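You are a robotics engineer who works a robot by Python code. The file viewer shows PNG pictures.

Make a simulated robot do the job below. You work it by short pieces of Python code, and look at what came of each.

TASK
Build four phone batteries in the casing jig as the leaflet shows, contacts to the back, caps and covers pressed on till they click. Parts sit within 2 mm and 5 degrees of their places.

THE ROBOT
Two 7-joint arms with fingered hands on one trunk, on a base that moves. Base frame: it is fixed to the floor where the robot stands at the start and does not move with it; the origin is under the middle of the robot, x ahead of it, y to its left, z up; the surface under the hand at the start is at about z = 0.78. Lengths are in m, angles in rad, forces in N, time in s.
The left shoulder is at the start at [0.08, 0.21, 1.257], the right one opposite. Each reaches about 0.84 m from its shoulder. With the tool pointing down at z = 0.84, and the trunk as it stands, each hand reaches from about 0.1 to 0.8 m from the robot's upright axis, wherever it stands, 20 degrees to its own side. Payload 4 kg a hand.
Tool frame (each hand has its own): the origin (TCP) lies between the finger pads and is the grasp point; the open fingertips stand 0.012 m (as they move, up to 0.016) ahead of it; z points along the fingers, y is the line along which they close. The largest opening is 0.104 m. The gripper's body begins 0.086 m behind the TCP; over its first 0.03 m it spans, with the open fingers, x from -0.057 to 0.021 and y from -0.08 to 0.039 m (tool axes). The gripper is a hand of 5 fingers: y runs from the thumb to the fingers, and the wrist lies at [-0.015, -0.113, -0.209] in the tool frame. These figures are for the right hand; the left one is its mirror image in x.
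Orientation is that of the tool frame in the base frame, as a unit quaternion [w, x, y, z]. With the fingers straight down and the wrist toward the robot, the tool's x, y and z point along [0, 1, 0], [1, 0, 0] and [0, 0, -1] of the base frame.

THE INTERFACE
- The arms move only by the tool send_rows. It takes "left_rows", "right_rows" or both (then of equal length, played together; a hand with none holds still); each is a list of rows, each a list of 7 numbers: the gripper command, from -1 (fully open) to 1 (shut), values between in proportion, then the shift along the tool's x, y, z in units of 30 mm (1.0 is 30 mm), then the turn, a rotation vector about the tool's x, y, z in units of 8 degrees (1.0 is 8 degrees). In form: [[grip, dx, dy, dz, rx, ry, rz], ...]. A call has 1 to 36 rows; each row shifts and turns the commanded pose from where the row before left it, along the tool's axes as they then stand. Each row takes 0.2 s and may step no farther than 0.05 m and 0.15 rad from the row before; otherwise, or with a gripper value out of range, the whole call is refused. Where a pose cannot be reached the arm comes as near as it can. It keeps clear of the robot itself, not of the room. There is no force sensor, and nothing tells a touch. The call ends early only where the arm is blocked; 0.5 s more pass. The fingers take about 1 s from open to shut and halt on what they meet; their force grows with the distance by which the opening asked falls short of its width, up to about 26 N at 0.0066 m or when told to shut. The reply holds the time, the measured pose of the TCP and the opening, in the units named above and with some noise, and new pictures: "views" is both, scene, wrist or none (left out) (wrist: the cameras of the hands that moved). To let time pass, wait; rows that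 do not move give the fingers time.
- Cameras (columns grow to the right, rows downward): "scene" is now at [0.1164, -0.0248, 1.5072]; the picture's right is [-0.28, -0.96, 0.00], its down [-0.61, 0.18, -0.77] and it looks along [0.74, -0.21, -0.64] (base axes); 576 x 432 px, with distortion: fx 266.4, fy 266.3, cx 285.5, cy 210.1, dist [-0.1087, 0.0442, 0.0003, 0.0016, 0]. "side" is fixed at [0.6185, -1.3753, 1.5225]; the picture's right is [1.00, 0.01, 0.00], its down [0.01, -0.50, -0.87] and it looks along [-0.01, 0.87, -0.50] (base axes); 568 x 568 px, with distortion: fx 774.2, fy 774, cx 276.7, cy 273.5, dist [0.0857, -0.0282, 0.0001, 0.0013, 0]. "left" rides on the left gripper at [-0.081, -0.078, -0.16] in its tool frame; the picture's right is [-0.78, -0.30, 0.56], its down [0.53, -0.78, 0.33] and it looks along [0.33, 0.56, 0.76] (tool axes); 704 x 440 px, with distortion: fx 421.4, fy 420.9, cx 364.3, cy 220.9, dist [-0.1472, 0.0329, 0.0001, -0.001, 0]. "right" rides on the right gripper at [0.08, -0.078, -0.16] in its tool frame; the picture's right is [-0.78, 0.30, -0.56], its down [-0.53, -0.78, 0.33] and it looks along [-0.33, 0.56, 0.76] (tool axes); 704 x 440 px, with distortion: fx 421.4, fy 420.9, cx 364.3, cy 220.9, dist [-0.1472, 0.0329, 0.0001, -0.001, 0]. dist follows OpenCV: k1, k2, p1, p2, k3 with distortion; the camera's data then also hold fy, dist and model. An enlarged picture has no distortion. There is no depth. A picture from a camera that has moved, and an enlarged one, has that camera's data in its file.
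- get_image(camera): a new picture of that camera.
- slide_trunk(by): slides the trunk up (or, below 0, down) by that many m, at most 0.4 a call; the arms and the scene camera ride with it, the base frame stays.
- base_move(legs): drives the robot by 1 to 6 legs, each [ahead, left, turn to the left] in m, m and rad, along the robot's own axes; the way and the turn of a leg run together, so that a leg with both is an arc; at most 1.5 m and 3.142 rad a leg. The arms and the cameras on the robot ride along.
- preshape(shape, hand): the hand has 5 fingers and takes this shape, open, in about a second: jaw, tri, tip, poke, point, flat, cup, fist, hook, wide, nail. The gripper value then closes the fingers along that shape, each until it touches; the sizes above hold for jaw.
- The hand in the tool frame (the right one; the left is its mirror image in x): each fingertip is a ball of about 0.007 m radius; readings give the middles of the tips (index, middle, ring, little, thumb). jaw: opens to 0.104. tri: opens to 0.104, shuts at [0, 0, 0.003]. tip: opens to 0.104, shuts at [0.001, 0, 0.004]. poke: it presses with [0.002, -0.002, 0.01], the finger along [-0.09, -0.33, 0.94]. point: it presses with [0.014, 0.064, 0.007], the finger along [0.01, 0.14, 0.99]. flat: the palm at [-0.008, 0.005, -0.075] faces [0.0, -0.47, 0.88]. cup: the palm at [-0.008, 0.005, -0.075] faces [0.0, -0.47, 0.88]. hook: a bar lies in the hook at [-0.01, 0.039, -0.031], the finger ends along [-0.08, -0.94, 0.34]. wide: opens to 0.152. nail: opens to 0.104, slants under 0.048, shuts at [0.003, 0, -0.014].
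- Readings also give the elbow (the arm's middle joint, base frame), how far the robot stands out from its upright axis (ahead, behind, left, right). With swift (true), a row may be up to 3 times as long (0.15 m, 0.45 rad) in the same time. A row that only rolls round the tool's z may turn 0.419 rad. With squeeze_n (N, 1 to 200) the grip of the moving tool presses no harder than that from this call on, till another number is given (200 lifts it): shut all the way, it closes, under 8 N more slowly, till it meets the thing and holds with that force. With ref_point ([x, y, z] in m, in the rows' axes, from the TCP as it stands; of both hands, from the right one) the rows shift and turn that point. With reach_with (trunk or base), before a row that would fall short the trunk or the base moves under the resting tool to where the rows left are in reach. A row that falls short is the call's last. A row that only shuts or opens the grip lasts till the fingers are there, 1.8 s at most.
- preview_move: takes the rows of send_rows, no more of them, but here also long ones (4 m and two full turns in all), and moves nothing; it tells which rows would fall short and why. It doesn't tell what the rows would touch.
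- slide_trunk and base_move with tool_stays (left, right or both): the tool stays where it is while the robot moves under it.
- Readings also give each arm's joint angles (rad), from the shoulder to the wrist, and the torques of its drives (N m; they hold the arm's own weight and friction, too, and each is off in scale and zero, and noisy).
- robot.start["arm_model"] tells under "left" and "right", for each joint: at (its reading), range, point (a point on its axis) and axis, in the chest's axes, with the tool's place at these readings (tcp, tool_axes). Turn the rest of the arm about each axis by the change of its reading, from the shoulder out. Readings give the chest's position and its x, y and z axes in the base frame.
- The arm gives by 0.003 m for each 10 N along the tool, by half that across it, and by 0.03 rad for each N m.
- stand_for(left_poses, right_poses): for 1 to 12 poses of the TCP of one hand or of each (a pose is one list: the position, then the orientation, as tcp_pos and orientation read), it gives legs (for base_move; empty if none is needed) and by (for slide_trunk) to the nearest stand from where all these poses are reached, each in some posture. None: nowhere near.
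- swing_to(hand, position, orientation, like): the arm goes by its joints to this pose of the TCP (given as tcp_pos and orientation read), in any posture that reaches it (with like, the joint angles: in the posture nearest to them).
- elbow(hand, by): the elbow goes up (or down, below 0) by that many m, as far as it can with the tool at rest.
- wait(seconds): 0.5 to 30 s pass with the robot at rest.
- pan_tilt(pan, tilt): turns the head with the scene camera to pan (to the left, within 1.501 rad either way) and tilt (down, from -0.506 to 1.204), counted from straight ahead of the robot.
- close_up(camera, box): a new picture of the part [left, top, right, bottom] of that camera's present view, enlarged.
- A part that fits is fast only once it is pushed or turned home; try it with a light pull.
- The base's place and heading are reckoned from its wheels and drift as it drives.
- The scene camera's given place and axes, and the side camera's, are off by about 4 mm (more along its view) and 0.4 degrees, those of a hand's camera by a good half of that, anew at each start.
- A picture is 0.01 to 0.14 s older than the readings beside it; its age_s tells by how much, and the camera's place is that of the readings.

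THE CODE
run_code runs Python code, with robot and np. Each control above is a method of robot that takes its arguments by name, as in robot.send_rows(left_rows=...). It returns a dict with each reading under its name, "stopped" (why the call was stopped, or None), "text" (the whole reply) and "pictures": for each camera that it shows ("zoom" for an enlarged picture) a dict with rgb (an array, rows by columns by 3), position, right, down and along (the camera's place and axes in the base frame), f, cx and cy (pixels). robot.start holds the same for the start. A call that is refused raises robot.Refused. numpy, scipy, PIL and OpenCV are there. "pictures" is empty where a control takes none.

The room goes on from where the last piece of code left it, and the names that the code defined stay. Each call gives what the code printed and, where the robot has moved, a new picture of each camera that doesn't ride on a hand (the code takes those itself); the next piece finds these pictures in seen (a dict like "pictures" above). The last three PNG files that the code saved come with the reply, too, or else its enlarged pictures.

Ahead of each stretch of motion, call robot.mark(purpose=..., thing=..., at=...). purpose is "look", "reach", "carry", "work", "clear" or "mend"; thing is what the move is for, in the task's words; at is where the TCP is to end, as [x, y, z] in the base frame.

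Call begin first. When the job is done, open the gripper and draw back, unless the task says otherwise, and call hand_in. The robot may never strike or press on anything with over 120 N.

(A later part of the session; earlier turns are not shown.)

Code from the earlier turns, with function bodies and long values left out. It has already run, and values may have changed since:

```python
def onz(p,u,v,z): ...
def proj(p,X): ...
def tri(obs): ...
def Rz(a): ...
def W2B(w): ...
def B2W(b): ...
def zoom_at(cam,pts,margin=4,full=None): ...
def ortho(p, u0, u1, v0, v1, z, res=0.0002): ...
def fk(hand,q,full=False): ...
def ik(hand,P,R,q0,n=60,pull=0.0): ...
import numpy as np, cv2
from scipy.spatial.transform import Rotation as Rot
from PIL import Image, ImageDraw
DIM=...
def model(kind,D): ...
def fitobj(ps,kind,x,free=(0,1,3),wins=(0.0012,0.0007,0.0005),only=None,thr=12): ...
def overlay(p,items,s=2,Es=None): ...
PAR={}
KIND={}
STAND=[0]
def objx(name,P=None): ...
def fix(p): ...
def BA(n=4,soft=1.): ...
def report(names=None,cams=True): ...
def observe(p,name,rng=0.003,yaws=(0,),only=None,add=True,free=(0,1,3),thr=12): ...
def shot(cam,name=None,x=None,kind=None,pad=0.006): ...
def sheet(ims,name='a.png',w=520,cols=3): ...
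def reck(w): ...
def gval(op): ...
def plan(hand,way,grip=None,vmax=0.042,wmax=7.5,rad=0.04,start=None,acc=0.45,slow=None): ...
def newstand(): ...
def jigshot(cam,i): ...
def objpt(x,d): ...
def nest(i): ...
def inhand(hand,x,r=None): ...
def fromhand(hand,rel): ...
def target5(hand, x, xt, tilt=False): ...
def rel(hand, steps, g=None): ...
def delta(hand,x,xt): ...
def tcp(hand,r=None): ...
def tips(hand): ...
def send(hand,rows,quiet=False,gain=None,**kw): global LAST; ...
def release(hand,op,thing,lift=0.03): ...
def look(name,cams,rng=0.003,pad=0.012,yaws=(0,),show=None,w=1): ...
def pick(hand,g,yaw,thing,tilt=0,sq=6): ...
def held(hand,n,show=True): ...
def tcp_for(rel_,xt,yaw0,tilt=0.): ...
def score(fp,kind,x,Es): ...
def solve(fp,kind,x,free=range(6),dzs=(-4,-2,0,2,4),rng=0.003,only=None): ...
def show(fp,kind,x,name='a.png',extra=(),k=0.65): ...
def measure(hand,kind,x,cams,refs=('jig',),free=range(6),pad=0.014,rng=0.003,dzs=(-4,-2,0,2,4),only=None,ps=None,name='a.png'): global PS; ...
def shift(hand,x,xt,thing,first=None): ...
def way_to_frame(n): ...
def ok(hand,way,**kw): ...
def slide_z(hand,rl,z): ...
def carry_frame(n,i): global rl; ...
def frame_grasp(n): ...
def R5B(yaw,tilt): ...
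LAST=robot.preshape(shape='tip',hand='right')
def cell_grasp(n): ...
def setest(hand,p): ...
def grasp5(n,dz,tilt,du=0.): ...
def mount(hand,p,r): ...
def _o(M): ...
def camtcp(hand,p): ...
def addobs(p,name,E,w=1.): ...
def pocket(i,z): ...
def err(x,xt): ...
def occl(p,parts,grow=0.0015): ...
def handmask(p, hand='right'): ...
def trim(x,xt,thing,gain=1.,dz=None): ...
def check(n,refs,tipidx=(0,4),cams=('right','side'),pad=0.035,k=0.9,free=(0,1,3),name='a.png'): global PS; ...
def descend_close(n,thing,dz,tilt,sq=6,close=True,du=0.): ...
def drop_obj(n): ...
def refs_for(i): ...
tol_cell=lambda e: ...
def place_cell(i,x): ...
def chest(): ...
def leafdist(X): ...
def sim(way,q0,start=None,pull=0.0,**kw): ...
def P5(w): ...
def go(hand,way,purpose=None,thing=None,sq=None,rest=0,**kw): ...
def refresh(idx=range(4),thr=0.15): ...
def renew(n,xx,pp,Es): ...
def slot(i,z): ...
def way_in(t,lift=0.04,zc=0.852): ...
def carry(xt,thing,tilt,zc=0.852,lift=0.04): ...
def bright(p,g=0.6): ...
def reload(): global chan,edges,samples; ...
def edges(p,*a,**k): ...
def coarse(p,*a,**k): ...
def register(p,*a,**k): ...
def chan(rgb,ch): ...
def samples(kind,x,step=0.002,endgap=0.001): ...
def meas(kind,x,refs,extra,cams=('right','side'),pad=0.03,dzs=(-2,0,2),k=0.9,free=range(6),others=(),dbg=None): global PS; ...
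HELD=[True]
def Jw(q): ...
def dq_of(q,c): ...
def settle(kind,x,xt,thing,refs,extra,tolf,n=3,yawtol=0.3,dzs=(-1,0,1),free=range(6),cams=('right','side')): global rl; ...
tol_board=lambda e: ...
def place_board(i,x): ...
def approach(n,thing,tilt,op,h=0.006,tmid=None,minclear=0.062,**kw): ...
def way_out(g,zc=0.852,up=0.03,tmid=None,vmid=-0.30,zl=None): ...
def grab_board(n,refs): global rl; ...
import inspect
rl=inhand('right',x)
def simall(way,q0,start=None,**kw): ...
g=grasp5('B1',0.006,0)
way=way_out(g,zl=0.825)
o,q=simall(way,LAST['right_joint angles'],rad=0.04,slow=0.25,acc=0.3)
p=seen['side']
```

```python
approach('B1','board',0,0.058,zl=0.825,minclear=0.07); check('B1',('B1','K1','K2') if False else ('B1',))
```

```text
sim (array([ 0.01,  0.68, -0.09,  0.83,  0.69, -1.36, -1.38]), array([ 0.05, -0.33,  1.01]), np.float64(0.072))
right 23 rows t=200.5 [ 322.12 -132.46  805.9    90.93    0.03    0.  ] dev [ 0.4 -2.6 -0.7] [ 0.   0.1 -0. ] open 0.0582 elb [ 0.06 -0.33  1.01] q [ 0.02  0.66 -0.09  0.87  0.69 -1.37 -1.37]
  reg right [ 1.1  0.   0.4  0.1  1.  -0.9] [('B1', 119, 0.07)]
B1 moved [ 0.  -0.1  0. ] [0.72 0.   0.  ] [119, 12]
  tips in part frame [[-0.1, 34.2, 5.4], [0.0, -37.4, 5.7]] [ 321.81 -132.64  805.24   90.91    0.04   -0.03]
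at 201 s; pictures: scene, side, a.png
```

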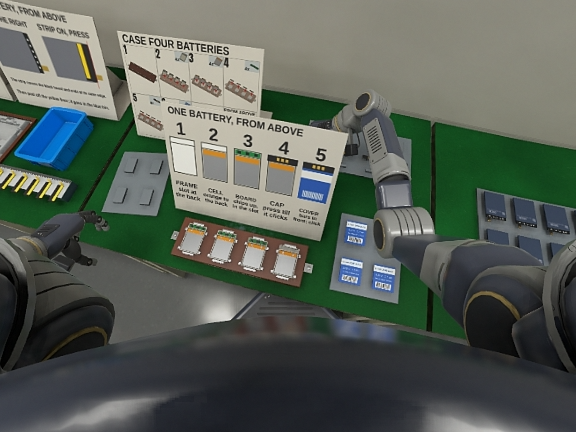

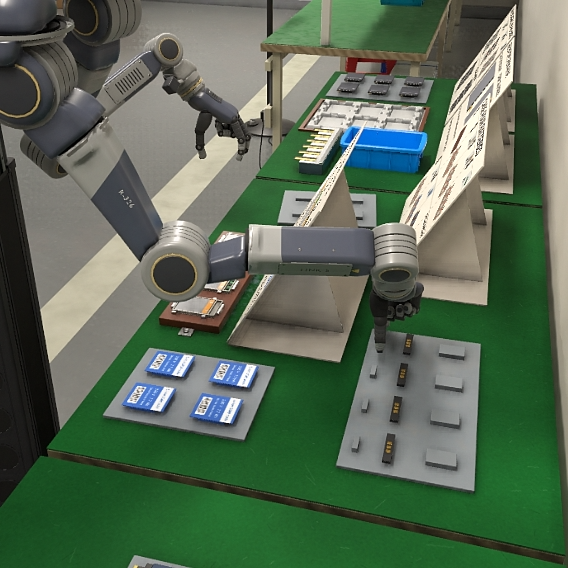

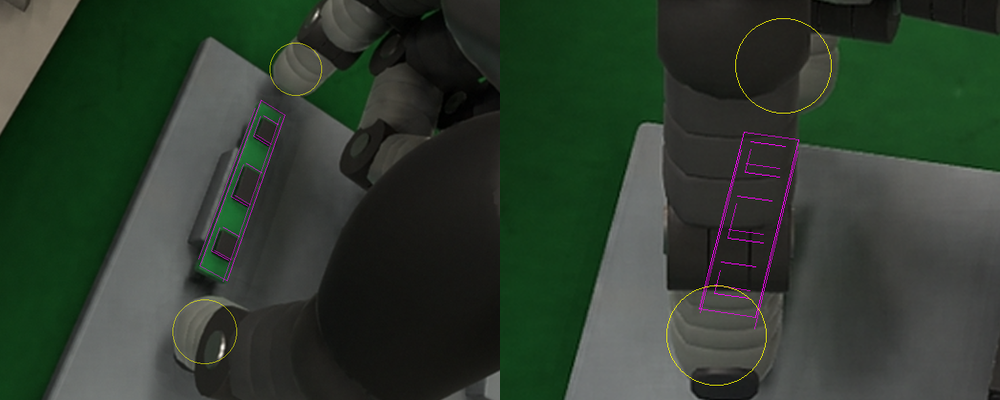

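```python
grab_board('B1',('B1',))
carry(slot(3,0.8155),'board',0,lift=0.024); x=meas('board',fromhand('right',rl),refs_for(3),('N3',),dzs=(-2,-1,0,1,2)); rl=inhand('right',x); err(x,slot(3,0.8155))
```

```text
right 5 rows t=202.6 [ 321.83 -131.17  799.82   90.92    0.06   -0.02] dev [-0.1 -1.2  1.1] [ 0.   0.1 -0. ] open 0.0417 elb [ 0.06 -0.33  1.01] q [ 0.02  0.66 -0.09  0.85  0.69 -1.36 -1.38]
  reg right [-0.1  0.5  0.5 -0.3 -0.7 -0.7] [('B1', 107, 0.16)]
B1 moved [ 0.1 -0.1  0. ] [0.33 0.   0.  ] [117]
  tips in part frame [[0.6, 27.7, -1.0], [0.9, -30.4, -1.1]] [ 322.26 -131.11  799.38   90.93    0.06    0.03]
[ 0.6274 -0.82    2.5169] 0.0417
sim (array([ 0.25, -0.28, -0.55,  1.93,  0.43, -1.38, -1.1 ]), array([-0.22, -0.38,  0.97]), np.float64(0.073))
right 21 rows t=206.9 [  27.07 -123.33  817.94   90.38    0.04   -0.06] dev [-1.8  2.1 -0.1] [-0.2  0.1  0.2] open 0.0417 elb [-0.22 -0.38  0.98] q [ 0.23 -0.29 -0.54  1.93  0.43 -1.37 -1.1 ]
  reg right [ 0.4 -0.2 -0.7  0.   1.4 -1. ] [('N2', 117, 0.06), ('N3', 207, 0.06), ('jig', 79, 0.15)]
board u v z [  25.84 -123.16  814.54] yaw,tilts [0.61 0.88 0.  ] [('right', 116, 0.05), ('side', 101, 0.06)]
  in hand [ 0.5 -0.5  3. ] tips z [814.2 815.1]
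  off (u v z yaw) [-1.88  2.46 -0.96  0.77]
at 207 s; pictures: scene, side, b.png, a.png
```

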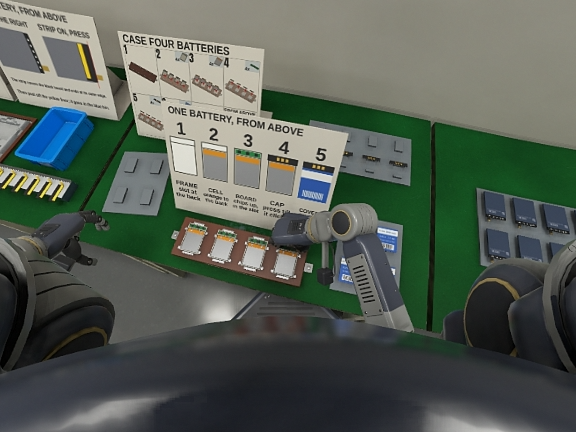

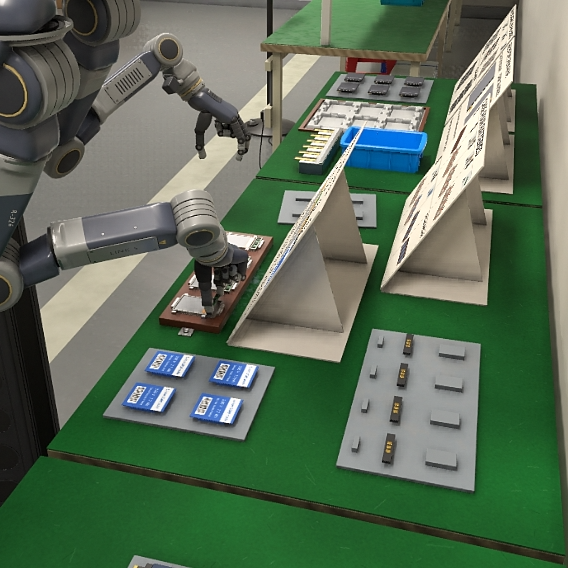

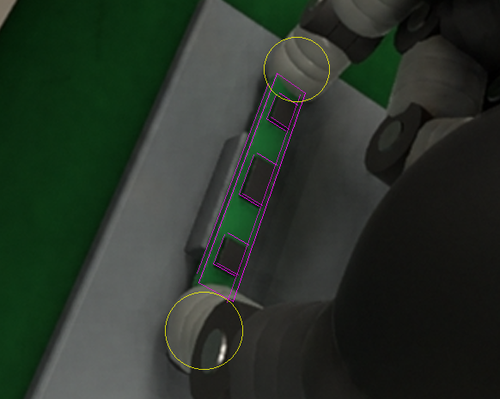

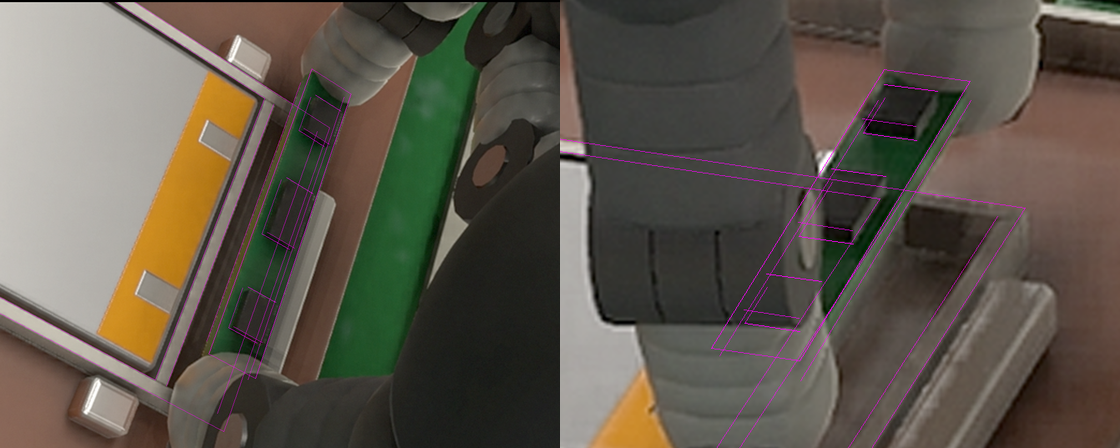

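```python
def place_board(i,x,zt=0.8110):
    xt=slot(i,x[2]-(tips('right')[[0,4],2].mean()-zt))
    x,good=settle('board',x,xt,'board',refs_for(i),('N%d'%i,),tol_board)
    if good:
        release('right',0.054,'board'); HELD[0]=False
        x=meas('board',slot(i,0.7998),refs_for(i),('N%d'%i,),dzs=(0,1,3)); err(x,slot(i,0.7998))
    return x,good
x,good=place_board(3,x); print(good)
```

```text
reg right [-0.9 -1.  -1.3 -0.4  0.7  1.2] [('N2', 97, 0.05), ('N3', 190, 0.05), ('jig', 96, 0.19)]
board u v z [  27.77 -126.12  811.35] yaw,tilts [-0.24  0.98  0.  ] [('right', 117, 0.07), ('side', 102, 0.09)]
  in hand [ 0.5 -0.4  3.2] tips z [811.1 812. ]
  off (u v z yaw) [ 0.05 -0.51  0.44 -0.08]
  reg right [-1.4 -0.8 -0.7 -0.6  0.1 -0.2] [('N2', 99, 0.06), ('N3', 190, 0.04), ('jig', 97, 0.17)]
board u v z [  27.96 -125.74  811.  ] yaw,tilts [-0.29  1.02  0.  ] [('right', 116, 0.07), ('side', 104, 0.09)]
  in hand [ 0.5 -0.5  3.2] tips z [810.8 811.6]
  off (u v z yaw) [ 0.23 -0.12  0.09 -0.13]
right 1 rows t=209.3 [  28.58 -124.99  814.3    89.47    0.11   -0.21] dev [0.3 0.8 0.3] [0. 0. 0.] open 0.0546 elb [-0.22 -0.38  0.97] q [ 0.24 -0.3  -0.53  1.92  0.43 -1.35 -1.1 ]
  reg right [-1.2 -0.7 -0.4  0.3 -1.3 -0.9] [('N2', 59, 0.04), ('N3', 213, 0.05), ('jig', 98, 0.13)]
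board u v z [  27.36 -125.75  800.5 ] yaw,tilts [-0.09 -0.05  0.  ] [('right', 75, 0.03), ('side', 69, 0.04)]
  in hand [ 1.2 -0.8 13.6] tips z [809.9 811.1]
  off (u v z yaw) [-0.36 -0.14  0.7   0.08]
True
at 209 s; pictures: scene, side, a.png
```

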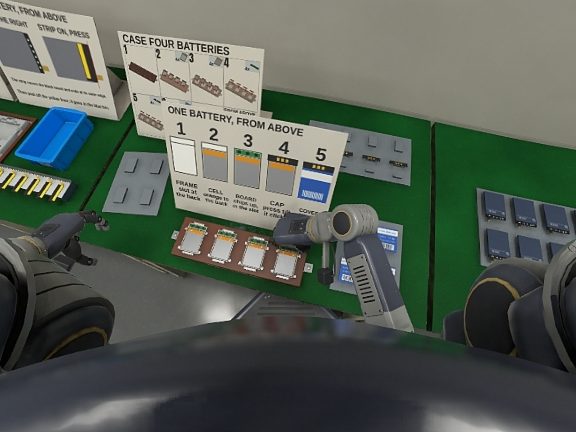

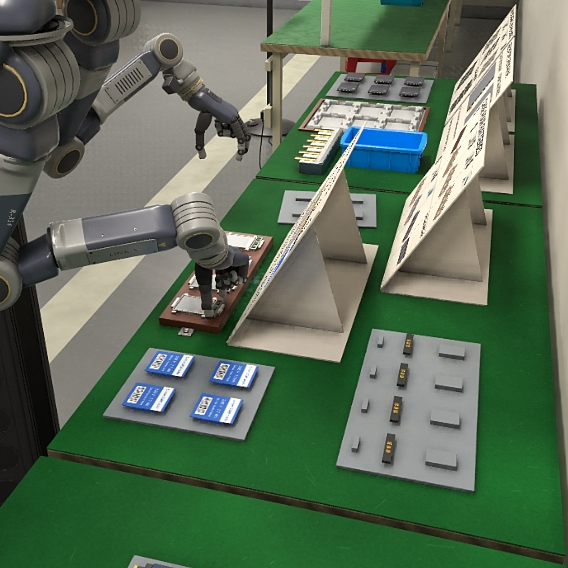

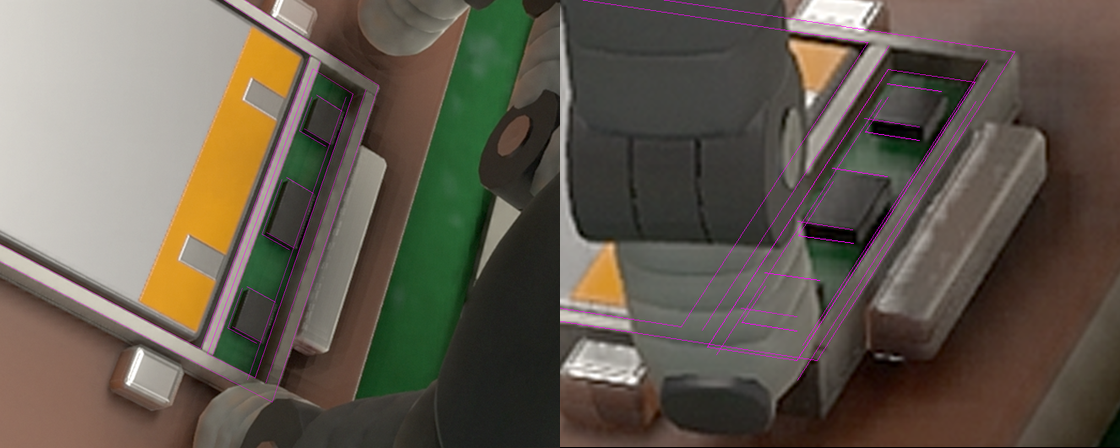

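```python
print(DIM); 
ims=[]
for n in ('K1','K2','K3','K4'):
    print(n,objx(n))
    p=shot('side',n,pad=0.01); ims.append(overlay(bright(fix(p),0.7),[('cap',objx(n))],1) if False else Image.fromarray(bright(p,0.7)['rgb']))
sheet(ims,'a.png',w=560)
r=robot.close_up(camera='scene',box=[255,150,345,220]); Image.fromarray(r['pictures']['zoom']['rgb']).save('b.png')
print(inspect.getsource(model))
```

```text
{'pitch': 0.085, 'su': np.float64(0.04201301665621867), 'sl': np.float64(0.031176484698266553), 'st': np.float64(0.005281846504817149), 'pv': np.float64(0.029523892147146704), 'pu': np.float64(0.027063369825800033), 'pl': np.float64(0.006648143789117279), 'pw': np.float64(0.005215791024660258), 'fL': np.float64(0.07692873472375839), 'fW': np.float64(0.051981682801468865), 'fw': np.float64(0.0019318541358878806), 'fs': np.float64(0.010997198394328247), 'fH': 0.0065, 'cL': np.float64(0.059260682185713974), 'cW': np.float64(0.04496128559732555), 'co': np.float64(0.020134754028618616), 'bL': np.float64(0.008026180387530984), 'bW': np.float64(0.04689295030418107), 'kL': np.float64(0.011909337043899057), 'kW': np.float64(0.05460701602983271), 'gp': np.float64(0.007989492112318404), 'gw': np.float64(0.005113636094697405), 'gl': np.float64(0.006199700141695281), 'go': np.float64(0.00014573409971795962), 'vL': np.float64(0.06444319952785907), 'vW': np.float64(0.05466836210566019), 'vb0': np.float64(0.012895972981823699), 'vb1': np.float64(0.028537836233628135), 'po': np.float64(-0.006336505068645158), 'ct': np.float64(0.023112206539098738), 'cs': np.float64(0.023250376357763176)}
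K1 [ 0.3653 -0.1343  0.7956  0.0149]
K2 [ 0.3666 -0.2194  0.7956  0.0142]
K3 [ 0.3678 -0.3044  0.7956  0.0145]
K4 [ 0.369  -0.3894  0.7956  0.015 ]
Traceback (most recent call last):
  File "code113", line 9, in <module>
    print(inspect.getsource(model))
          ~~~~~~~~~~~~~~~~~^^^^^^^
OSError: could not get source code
at 209 s; pictures: a.png, b.png
```

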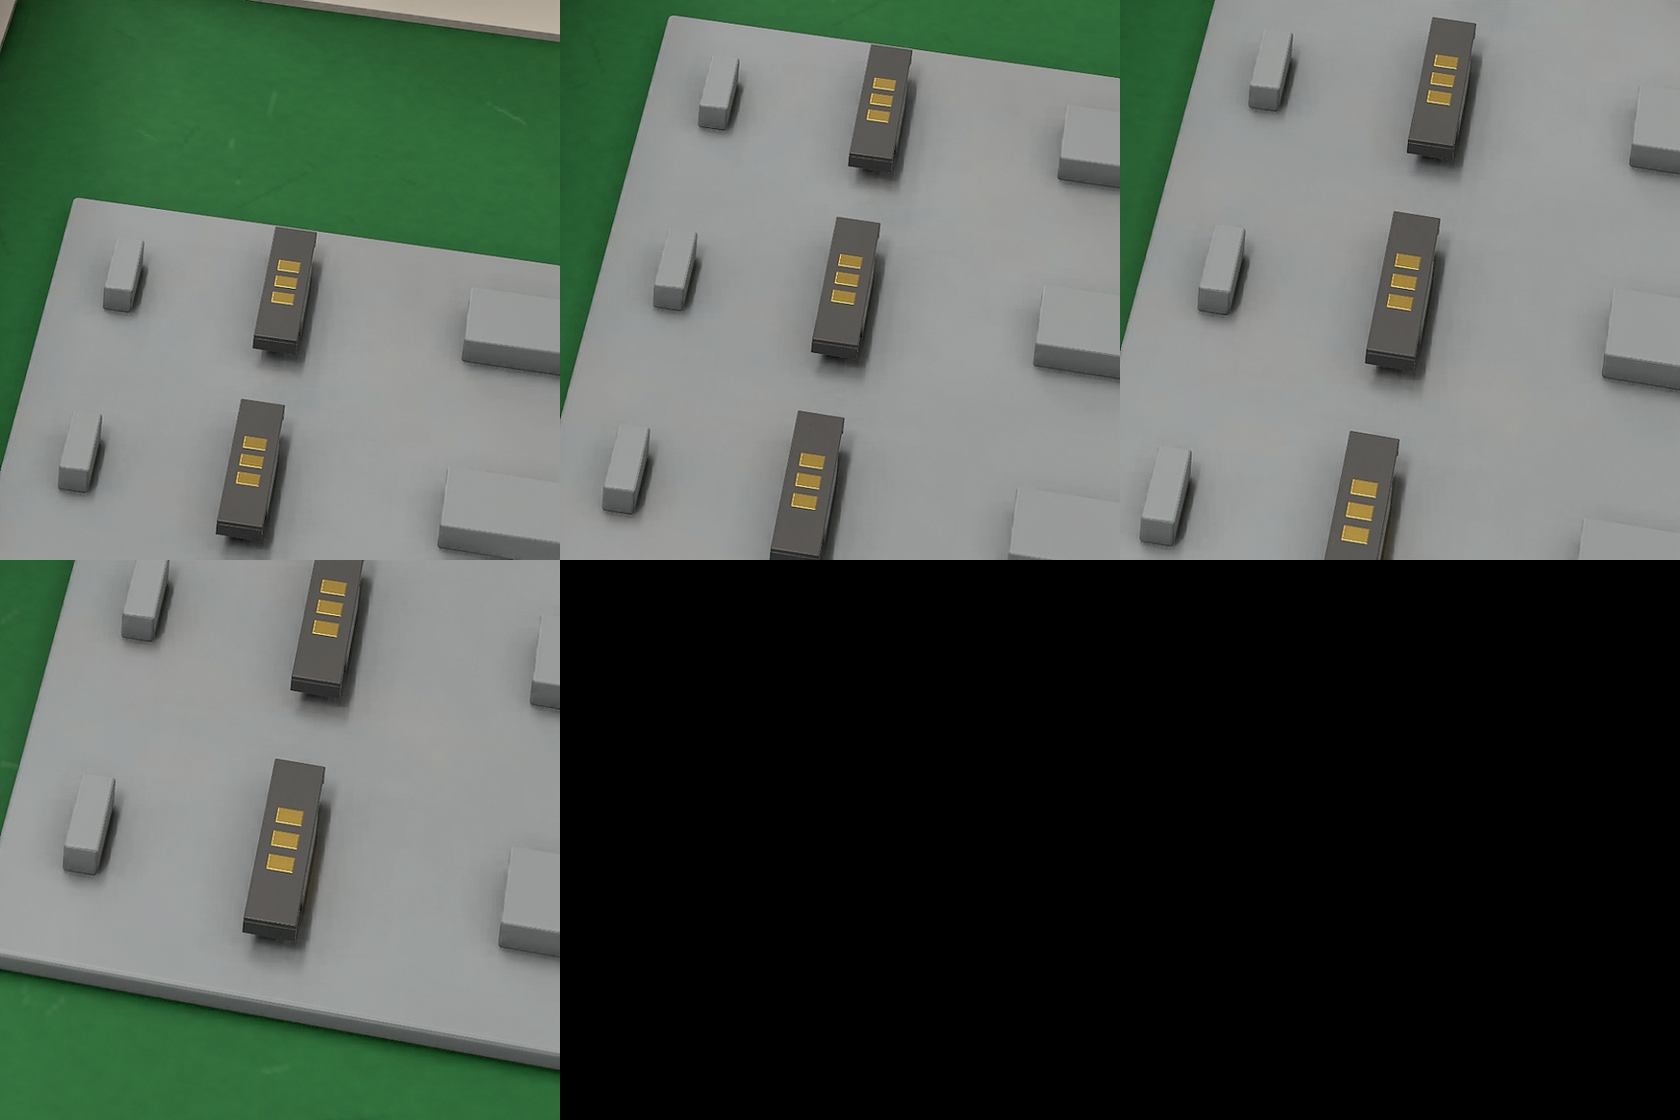

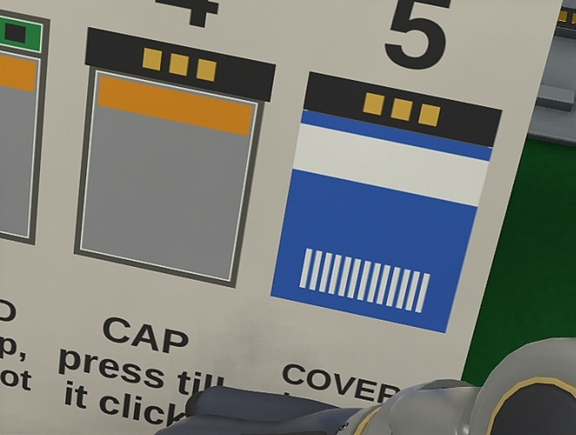

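```python
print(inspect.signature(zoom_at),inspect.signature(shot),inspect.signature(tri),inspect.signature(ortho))
print([ (k,round(v,4)) for k,v in PAR.items() if 'tray' in str(k).lower()] , list(KIND.keys()))
pa=fix(shot('side',x=np.r_[0.345,-0.40,0.79,0,0,0],kind='cap',pad=0.02)); pb=fix(shot('scene',x=np.r_[0.345,-0.40,0.79,0,0,0],kind='cap',pad=0.02))
ims=[Image.fromarray(bright(p,0.7)['rgb']).resize((p['rgb'].shape[1]*2,p['rgb'].shape[0]*2),Image.LANCZOS) for p in (pa,pb)]
ims[0].save('a.png'); ims[1].save('b.png'); print([i.size for i in ims])
```

```text
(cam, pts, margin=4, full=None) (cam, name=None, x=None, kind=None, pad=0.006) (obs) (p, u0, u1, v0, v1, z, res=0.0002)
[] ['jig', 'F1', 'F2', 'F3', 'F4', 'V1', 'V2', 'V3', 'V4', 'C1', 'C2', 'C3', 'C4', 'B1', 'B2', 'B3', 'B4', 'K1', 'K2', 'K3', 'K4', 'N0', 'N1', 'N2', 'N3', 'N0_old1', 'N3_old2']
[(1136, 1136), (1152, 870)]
at 209 s; pictures: a.png, b.png
```

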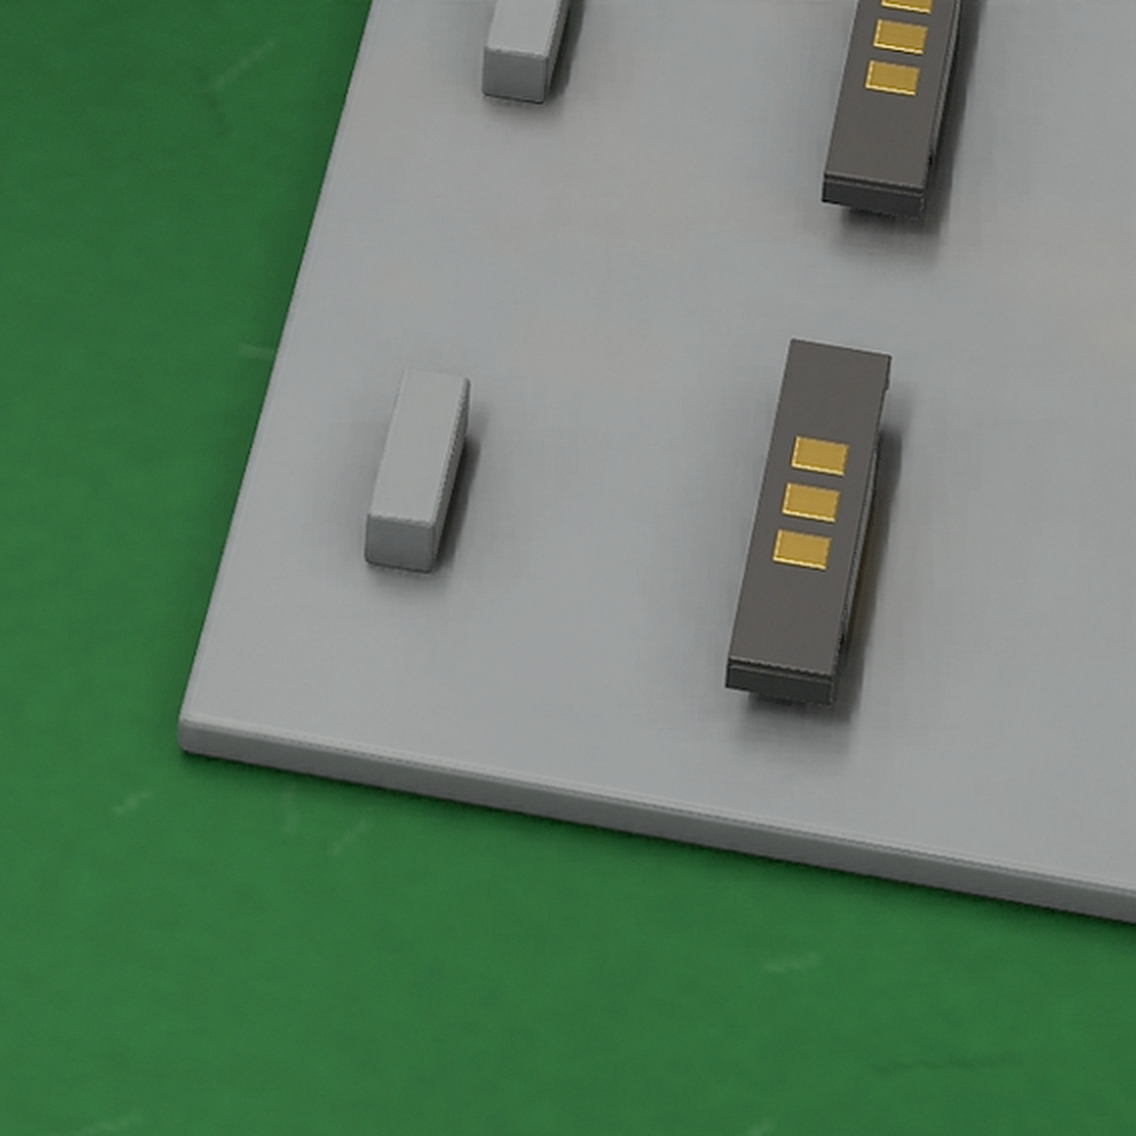

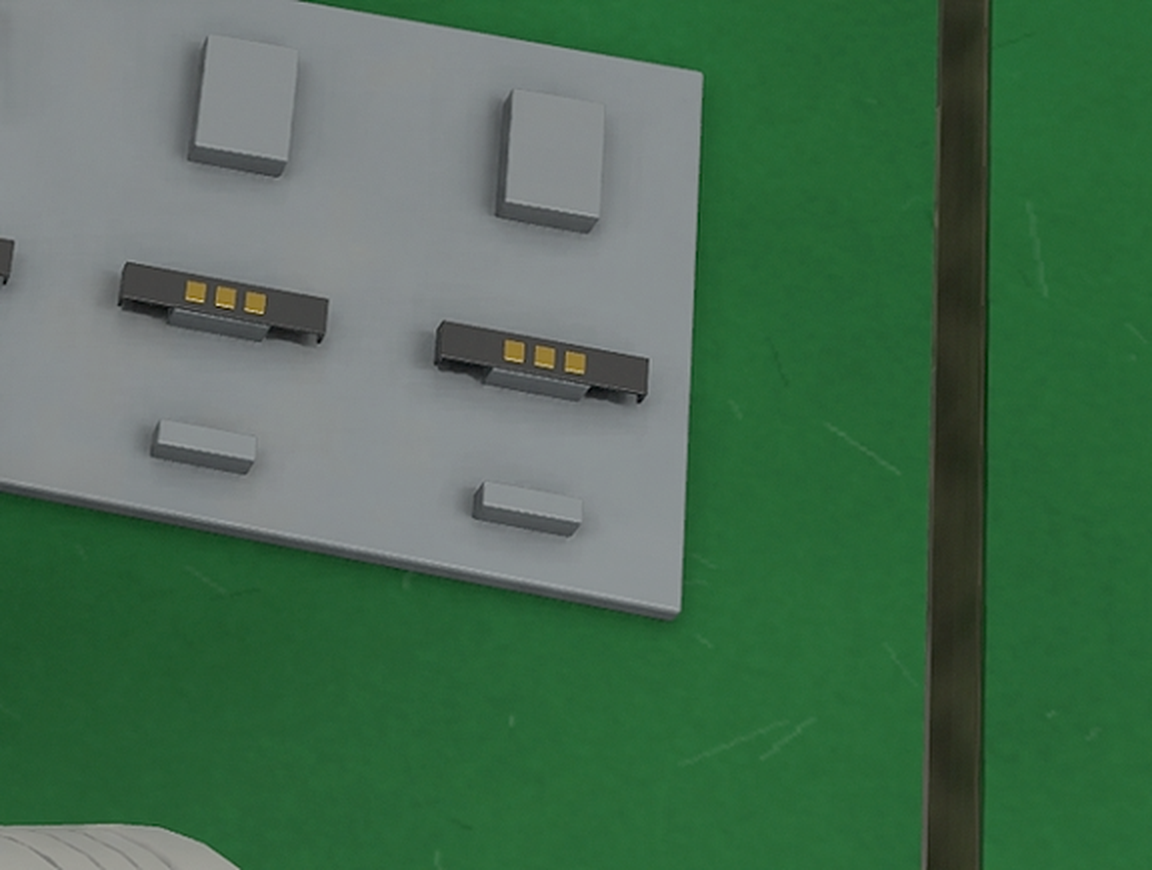

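```python
def T2(a,b):
    r=tri([(pa,a[0]/2-0.25,a[1]/2-0.25),(pb,b[0]/2-0.25,b[1]/2-0.25)]); 
    X=r[0] if isinstance(r,tuple) else r
    return (B2W(X)*1000).round(1), (r[1] if isinstance(r,tuple) else None)
print('tray corner top',T2((182,716),(681,608)))
print('ped top fr',T2((369,515),(581,519)),'ped bottom fr',T2((365,561),(573,536)))
print('cap top fr',T2((729,658),(646,390)),'lip bottom',T2((726,687),(642,403)))
print('cap top fl',T2((791,340),(437,353)))
```

```text
tray corner top (array([ 305.6, -432.7,  786.9]), [np.float64(0.0003312119481470798), np.float64(0.00033121194814732133)])
ped top fr (array([ 321.1, -403.1,  794.5]), [np.float64(0.0004886828681566011), np.float64(0.0004886828681565488)]) ped bottom fr (array([ 320.7, -403.6,  787.7]), [np.float64(1.0198771254739293e-05), np.float64(1.0198771254791468e-05)])
cap top fr (array([ 364.3, -416.8,  795.9]), [np.float64(0.000530703450544314), np.float64(0.0005307034505442333)]) lip bottom (array([ 363.8, -417.4,  791.7]), [np.float64(7.261668064115399e-05), np.float64(7.261668064109668e-05)])
cap top fl (array([ 363.2, -362. ,  795.5]), [np.float64(0.0004576814078942138), np.float64(0.0004576814078945366)])
at 209 s; pictures: none, as the robot has not moved
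```

```python
approach('K4','cap',0,0.066); check('K4',('K4','K3'))
```

```text
sim (array([ 0.48,  0.9 ,  0.04,  0.46,  0.58, -1.57, -1.92]), array([ 0.1 , -0.42,  1.06]), np.float64(0.155))
right 19 rows t=214.1 [ 370.75 -387.82  805.86   90.95   -0.04    0.03] dev [2.1 0.5 1.1] [ 0.1 -0.1 -0.3] open 0.0689 elb [ 0.1  -0.42  1.05] q [ 0.48  0.88  0.05  0.51  0.58 -1.59 -1.91]
  reg right [ 0.3  0.8 -0.5 -0.7 -0.1 -1.1] [('K4', 78, 0.05), ('K3', 59, 0.05)]
K4 moved [-0. -0.  0.] [0.92 0.   0.  ] [78, 6]
  tips in part frame [[1.1, 40.5, 6.1], [1.4, -40.8, 7.0]] [ 370.58 -388.2   806.53   90.97   -0.11    0.09]
at 214 s; pictures: scene, side, a.png
```

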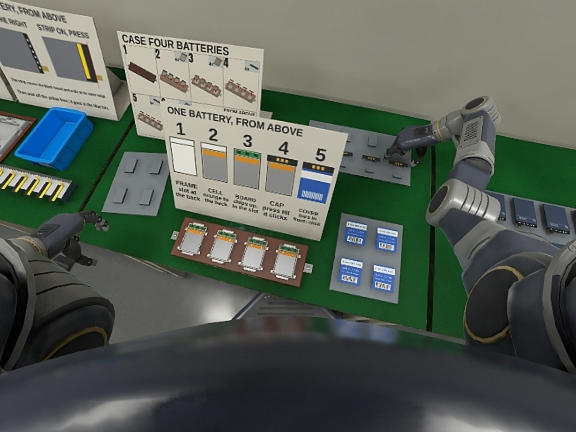

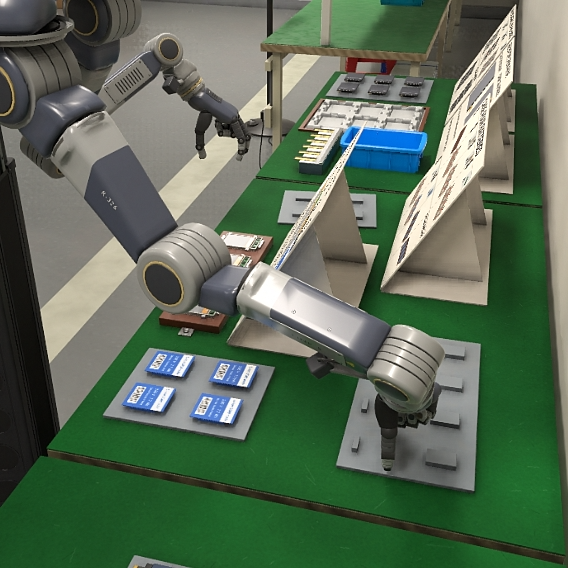

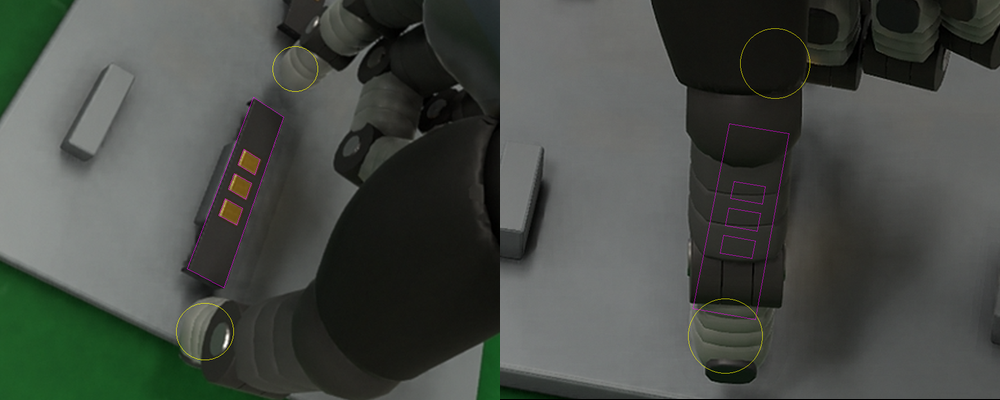

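```python
p=shot('scene',x=np.r_[0.0,0.0,0.8,0],kind='jig',pad=0.0) if False else None
def grab_cap(n,refs):
    global rl
    descend_close(n,'cap',-0.0016,0,sq=6)
    x=check(n,refs,cams=('right',),free=(0,1,3),name='b.png'); x[4:]=0; rl=inhand('right',x); print(rl[1]*1000,LAST['right_gripper_width']); HELD[0]=True
    assert 0.047<LAST['right_gripper_width']<0.054 and 0.0004<rl[1][2]<0.0042
grab_cap('K4',('K4','K3'))
```

```text
right 5 rows t=216.2 [ 369.07 -387.57  797.59   91.03   -0.11    0.06] dev [-0.5  1.5  0.3] [-0.1 -0.  -0.2] open 0.0532 elb [ 0.1  -0.42  1.05] q [ 0.48  0.88  0.05  0.48  0.58 -1.57 -1.93]
  reg right [-0.2 -0.3 -0.2  0.7 -0.1  0. ] [('K4', 45, 0.13), ('K3', 64, 0.04)]
K4 moved [-0.   2.9  0. ] [1.11 0.   0.  ] [64]
  tips in part frame [[1.5, 32.4, -1.4], [-0.1, -34.6, -1.0]] [ 368.83 -386.84  797.97   91.04   -0.17    0.  ]
[-0.1581  0.3882  2.4135] 0.0532
at 216 s; pictures: scene, side, b.png
```

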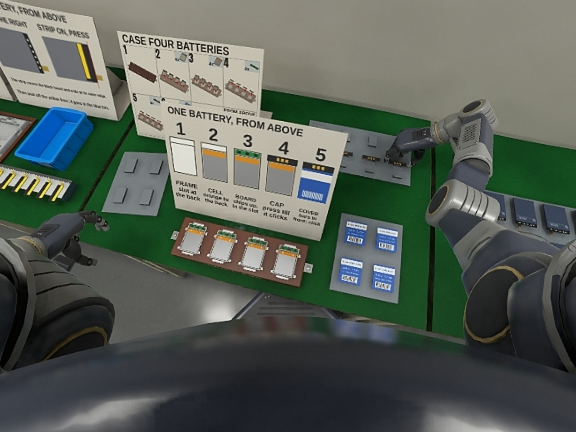

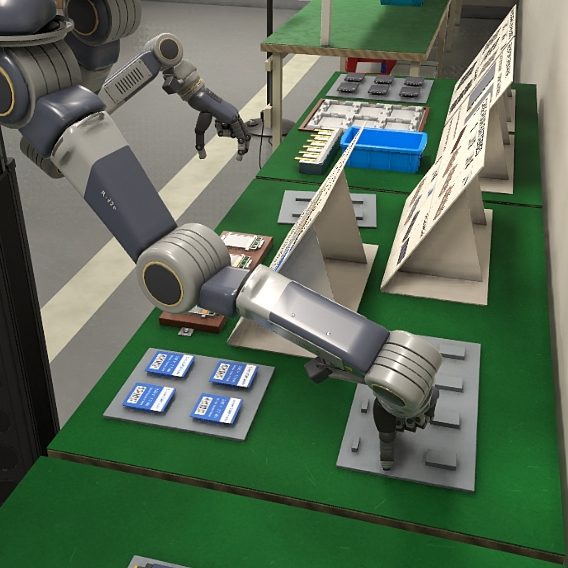

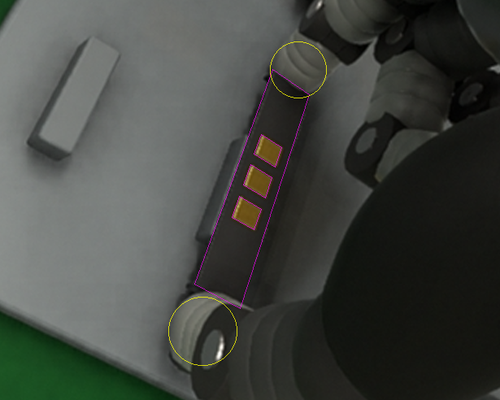

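```python
ps=[jigshot('scene',i) for i in range(4)]
for p in ps: x_,E,q=observe(p,'jig',rng=0.002)
BA(3); ims=[]
for i in range(4):
    n='N%d'%i; fp=fix(ps[i]); xx,Es,q=fitobj([fp],'frame',objx(n),wins=(0.0008,0.0005,0.0004),**({'free':(0,1,3)} if 'free' in inspect.signature(fitobj).parameters else {}))
    print(n,(objx(n)*1000).round(1),((xx-objx(n))*1000).round(2),q)
    im=overlay(fp,[('frame',objx(n))],3); c=proj(fp,W2B(objx(n)[None,:3]))[0]*3; ims.append(im.crop((c[0]-300,c[1]-300,c[0]+300,c[1]+300)))
sheet(ims,'a.png',w=560)
```

```text
N0 [ -5.  129.  801.8  -1.8] [0.06 0.05 0.   0.01] (274, 0.025)
N1 [ -4.7  44.3 801.8   1.5] [ 0.02  0.03  0.   -0.78] (274, 0.026)
N2 [ -4.4 -41.3 801.8   2.1] [-0.04 -0.01  0.    0.05] (274, 0.028)
N3 [  -4.1 -125.5  801.8   -3.6] [-0.04  0.05  0.    0.67] (274, 0.03)
at 216 s; pictures: a.png
```

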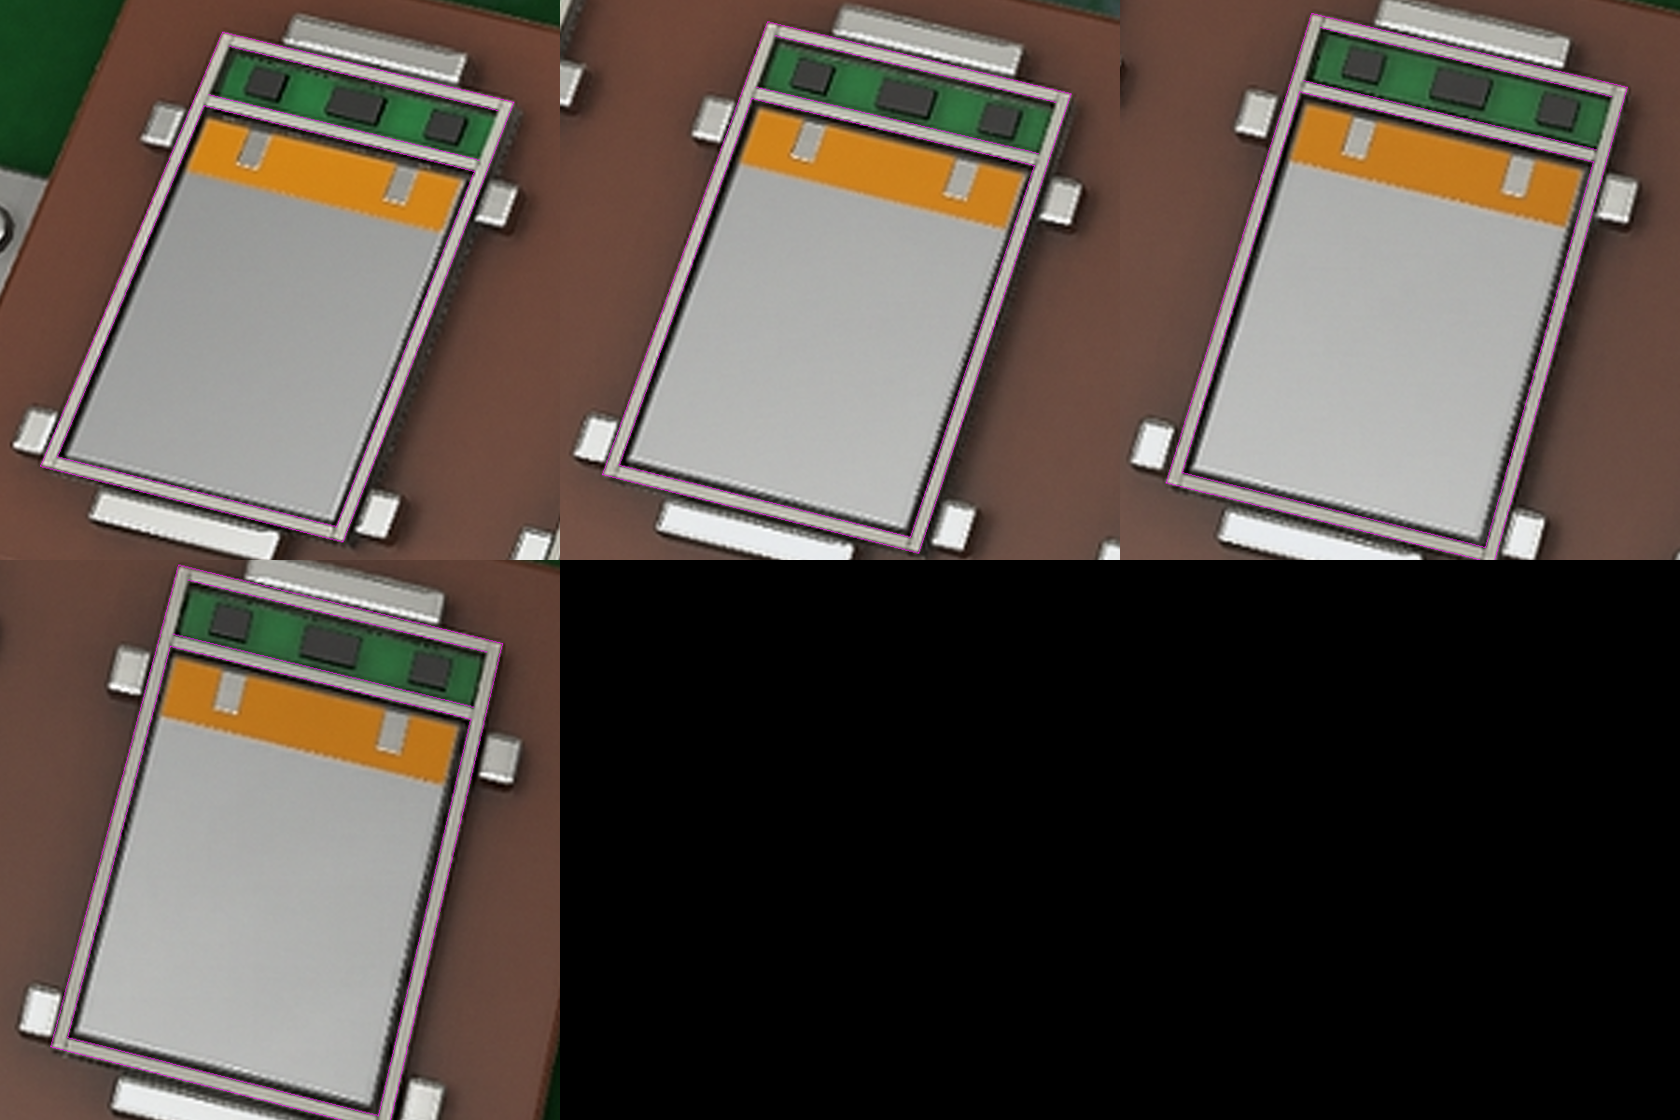

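```python
for n in ('jig','N0','K3','V1','V2','V3','V4','B1'): print(n,(objx(n)*1000).round(2))
print({k:round(v*1000,2) for k,v in PAR.items() if k[0] not in('P',) and len(PAR)>0 and ('seat' in str(k) or 'side' in str(k) or 'z' in str(k[0]).lower())})
print(len(PAR), set(k[0] for k in PAR))
print(report() if False else '')
for m in model('jig',DIM)[:8]: print([np.round(np.array(a)*1000,1) if not isinstance(a,str) else a for a in m[:2]])
```

```text
jig [ -4.51   1.68 801.17   1.93]
N0 [ -4.97 128.96 801.84  -1.84]
K3 [ 367.81 -304.27  795.02   14.61]
V1 [  10.55 -290.9   795.22   15.48]
V2 [  11.95 -375.89  795.22   15.84]
V3 [ 115.48 -289.32  795.22   15.35]
V4 [ 116.75 -374.23  795.22   16.02]
B1 [ 321.57 -131.76  796.32   15.43]
{('C', 'side', 0): np.float64(1.08), ('C', 'side', 1): np.float64(0.68), ('C', 'side', 2): np.float64(-0.86), ('C', 'side', 3): np.float64(2.44), ('C', 'side', 4): np.float64(-2.0), ('C', 'side', 5): np.float64(-3.4), ('Z', 'jig'): np.float64(801.17), ('Z', 'frameT'): np.float64(799.77), ('Z', 'coverT'): np.float64(795.22), ('Z', 'cellT'): np.float64(798.73), ('Z', 'boardT'): np.float64(796.32), ('Z', 'capT'): np.float64(795.02), ('Z', 'seat'): np.float64(801.84)}
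816 {'Z', 'D', 'S', 'P', 'C', 'O'}

[array([ 39.4, 143.1,   0. ]), array([ 39.4, 111.9,   0. ])]
[array([ 44.7, 111.9,   0. ]), array([ 44.7, 143.1,   0. ])]
[array([ 44.7, 143.1,   0. ]), array([ 39.4, 143.1,   0. ])]
[array([ 39.4, 111.9,   0. ]), array([ 44.7, 111.9,   0. ])]
[array([ 17.3, 159.6,   0. ]), array([ 17.3, 154.4,   0. ])]
[array([ 23.9, 154.4,   0. ]), array([ 23.9, 159.6,   0. ])]
[array([ 23.9, 159.6,   0. ]), array([ 17.3, 159.6,   0. ])]
[array([ 17.3, 154.4,   0. ]), array([ 23.9, 154.4,   0. ])]
at 216 s; pictures: none, as the robot has not moved
```

```python
def ZF(): return objx('N0')[2]
def capt(i,dz):
    n=objx('N%d'%i); q=objpt(n,[DIM['fL']/2-DIM['kL']/2,0,0]); return np.r_[q[:2],n[2]+dz,n[3]]
carry(capt(0,0.0125),'cap',0); x=meas('cap',fromhand('right',rl),refs_for(0),('N0',),dzs=(-2,-1,0,1,2)); rl=inhand('right',x); err(x,capt(0,0.0125))
```

```text
sim (array([-0.43,  0.6 , -0.88,  1.18,  0.53, -0.95, -0.13]), array([ 0.02, -0.28,  1.  ]), np.float64(0.148))
right 25 rows t=221.9 [ 28.5  128.42 815.32  89.75   0.07   0.01] dev [ 1.6 -0.1 -2.1] [0.  0.2 0.2] open 0.0498 elb [ 0.02 -0.28  1.  ] q [-0.43  0.58 -0.86  1.19  0.52 -0.95 -0.14]
  reg right [-0.7 -0.5 -0.6 -0.4  0.3  0.6] [('N0', 194, 0.03), ('N1', 97, 0.03), ('jig', 71, 0.06)]
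cap u v z [ 28.6  128.69 811.72] yaw,tilts [-1.09  0.09 -2.59] [('right', 75, 0.07), ('side', 54, 0.19)]
  in hand [-0.1  0.2  2.9] tips z [811.1 811.7]
  off (u v z yaw) [ 1.06 -0.21 -2.62 -0.99]
at 222 s; pictures: scene, side, a.png
```

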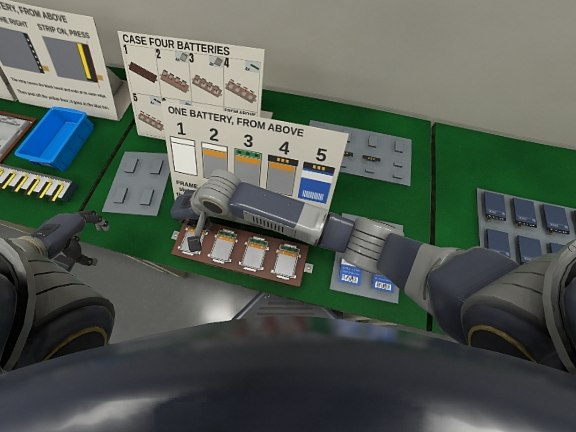

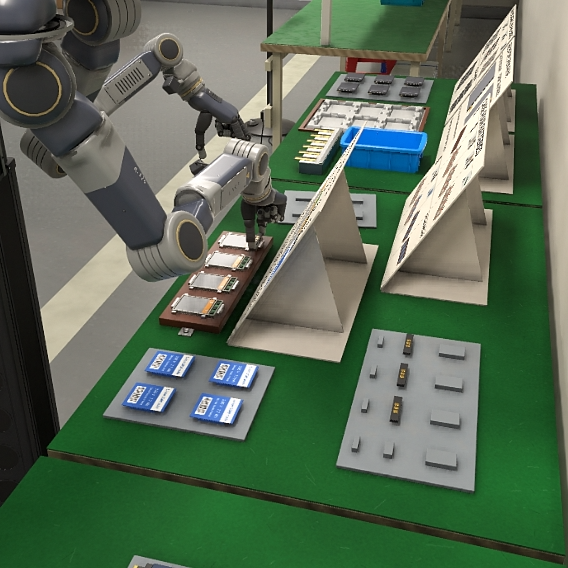

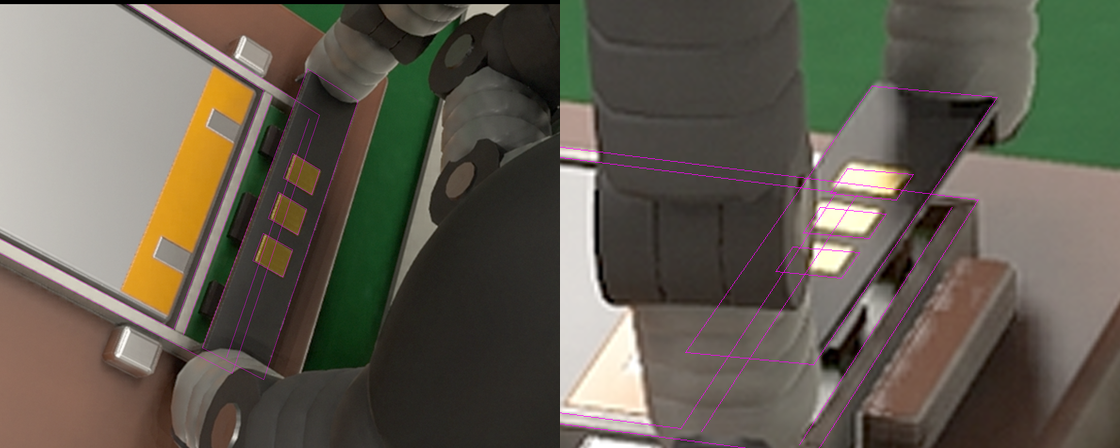

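```python
def step(kind,x,xt,thing,refs,extra,yawtol=0.3,dzs=(-1,0,1),free=range(6),others=(),cams=('right','side'),gain=1.1):
    global rl
    e=np.r_[(x[:3]-xt[:3])*1000,np.degrees(x[3]-xt[3])]; t=np.array(xt[:4])
    if abs(e[3])<yawtol: t[3]=x[3]
    t[:2]+=e[:2]*0.1*1e-3
    d=delta('right',x,t); robot.mark(purpose='carry',thing=thing,at=reck(target5('right',x,t)[:3]))
    steps=[d] if np.abs(d[:3]).max()<0.002 else [(d[0]*.85,d[1]*.85,d[2]*.4,d[3]),(d[0]*.15,d[1]*.15,d[2]*.6,0)]
    send('right',rel('right',steps),quiet=True); x=np.array(x); x[:4]=t
    x=meas(kind,x,refs,extra,dzs=dzs,free=free,cams=cams,others=others); err(x,xt); rl=inhand('right',x); print('  tq',np.round(LAST['right_joint torques'] if 'right_joint torques' in LAST else [],1))
    return x
print([k for k in LAST if k!='text'])
x=step('cap',x,capt(0,0.0055),'cap',refs_for(0),('N0',))
```

```text
['stopped', 'time', 'left_tcp_pos', 'left_orientation', 'left_gripper_width', 'left_shape', 'left_fingertips', 'left_joint angles', 'left_joint torques', 'left_elbow', 'right_tcp_pos', 'right_orientation', 'right_gripper_width', 'right_shape', 'right_fingertips', 'right_joint angles', 'right_joint torques', 'right_elbow', "right joints allow a turn about the tool's z of", 'trunk travel left (down, up)', 'robot x, y, heading', 'stands out', 'chest position', 'chest axes', 'head pan, tilt', 'pictures']
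  reg right [-0.2  0.6 -0.2  0.3 -0.1  0.2] [('N0', 169, 0.04), ('N1', 97, 0.03), ('jig', 84, 0.06)]
cap u v z [ 28.72 128.69 808.72] yaw,tilts [-0.62 -0.84 -2.02] [('right', 77, 0.03), ('side', 53, 0.1)]
  in hand [0.1 0.1 2.6] tips z [807.9 808.8]
  off (u v z yaw) [ 1.18 -0.21  1.37 -0.52]
  tq [0.2 9.9 2.6 5.9 0.1 0.9 0.1]
at 223 s; pictures: scene, side, a.png
```

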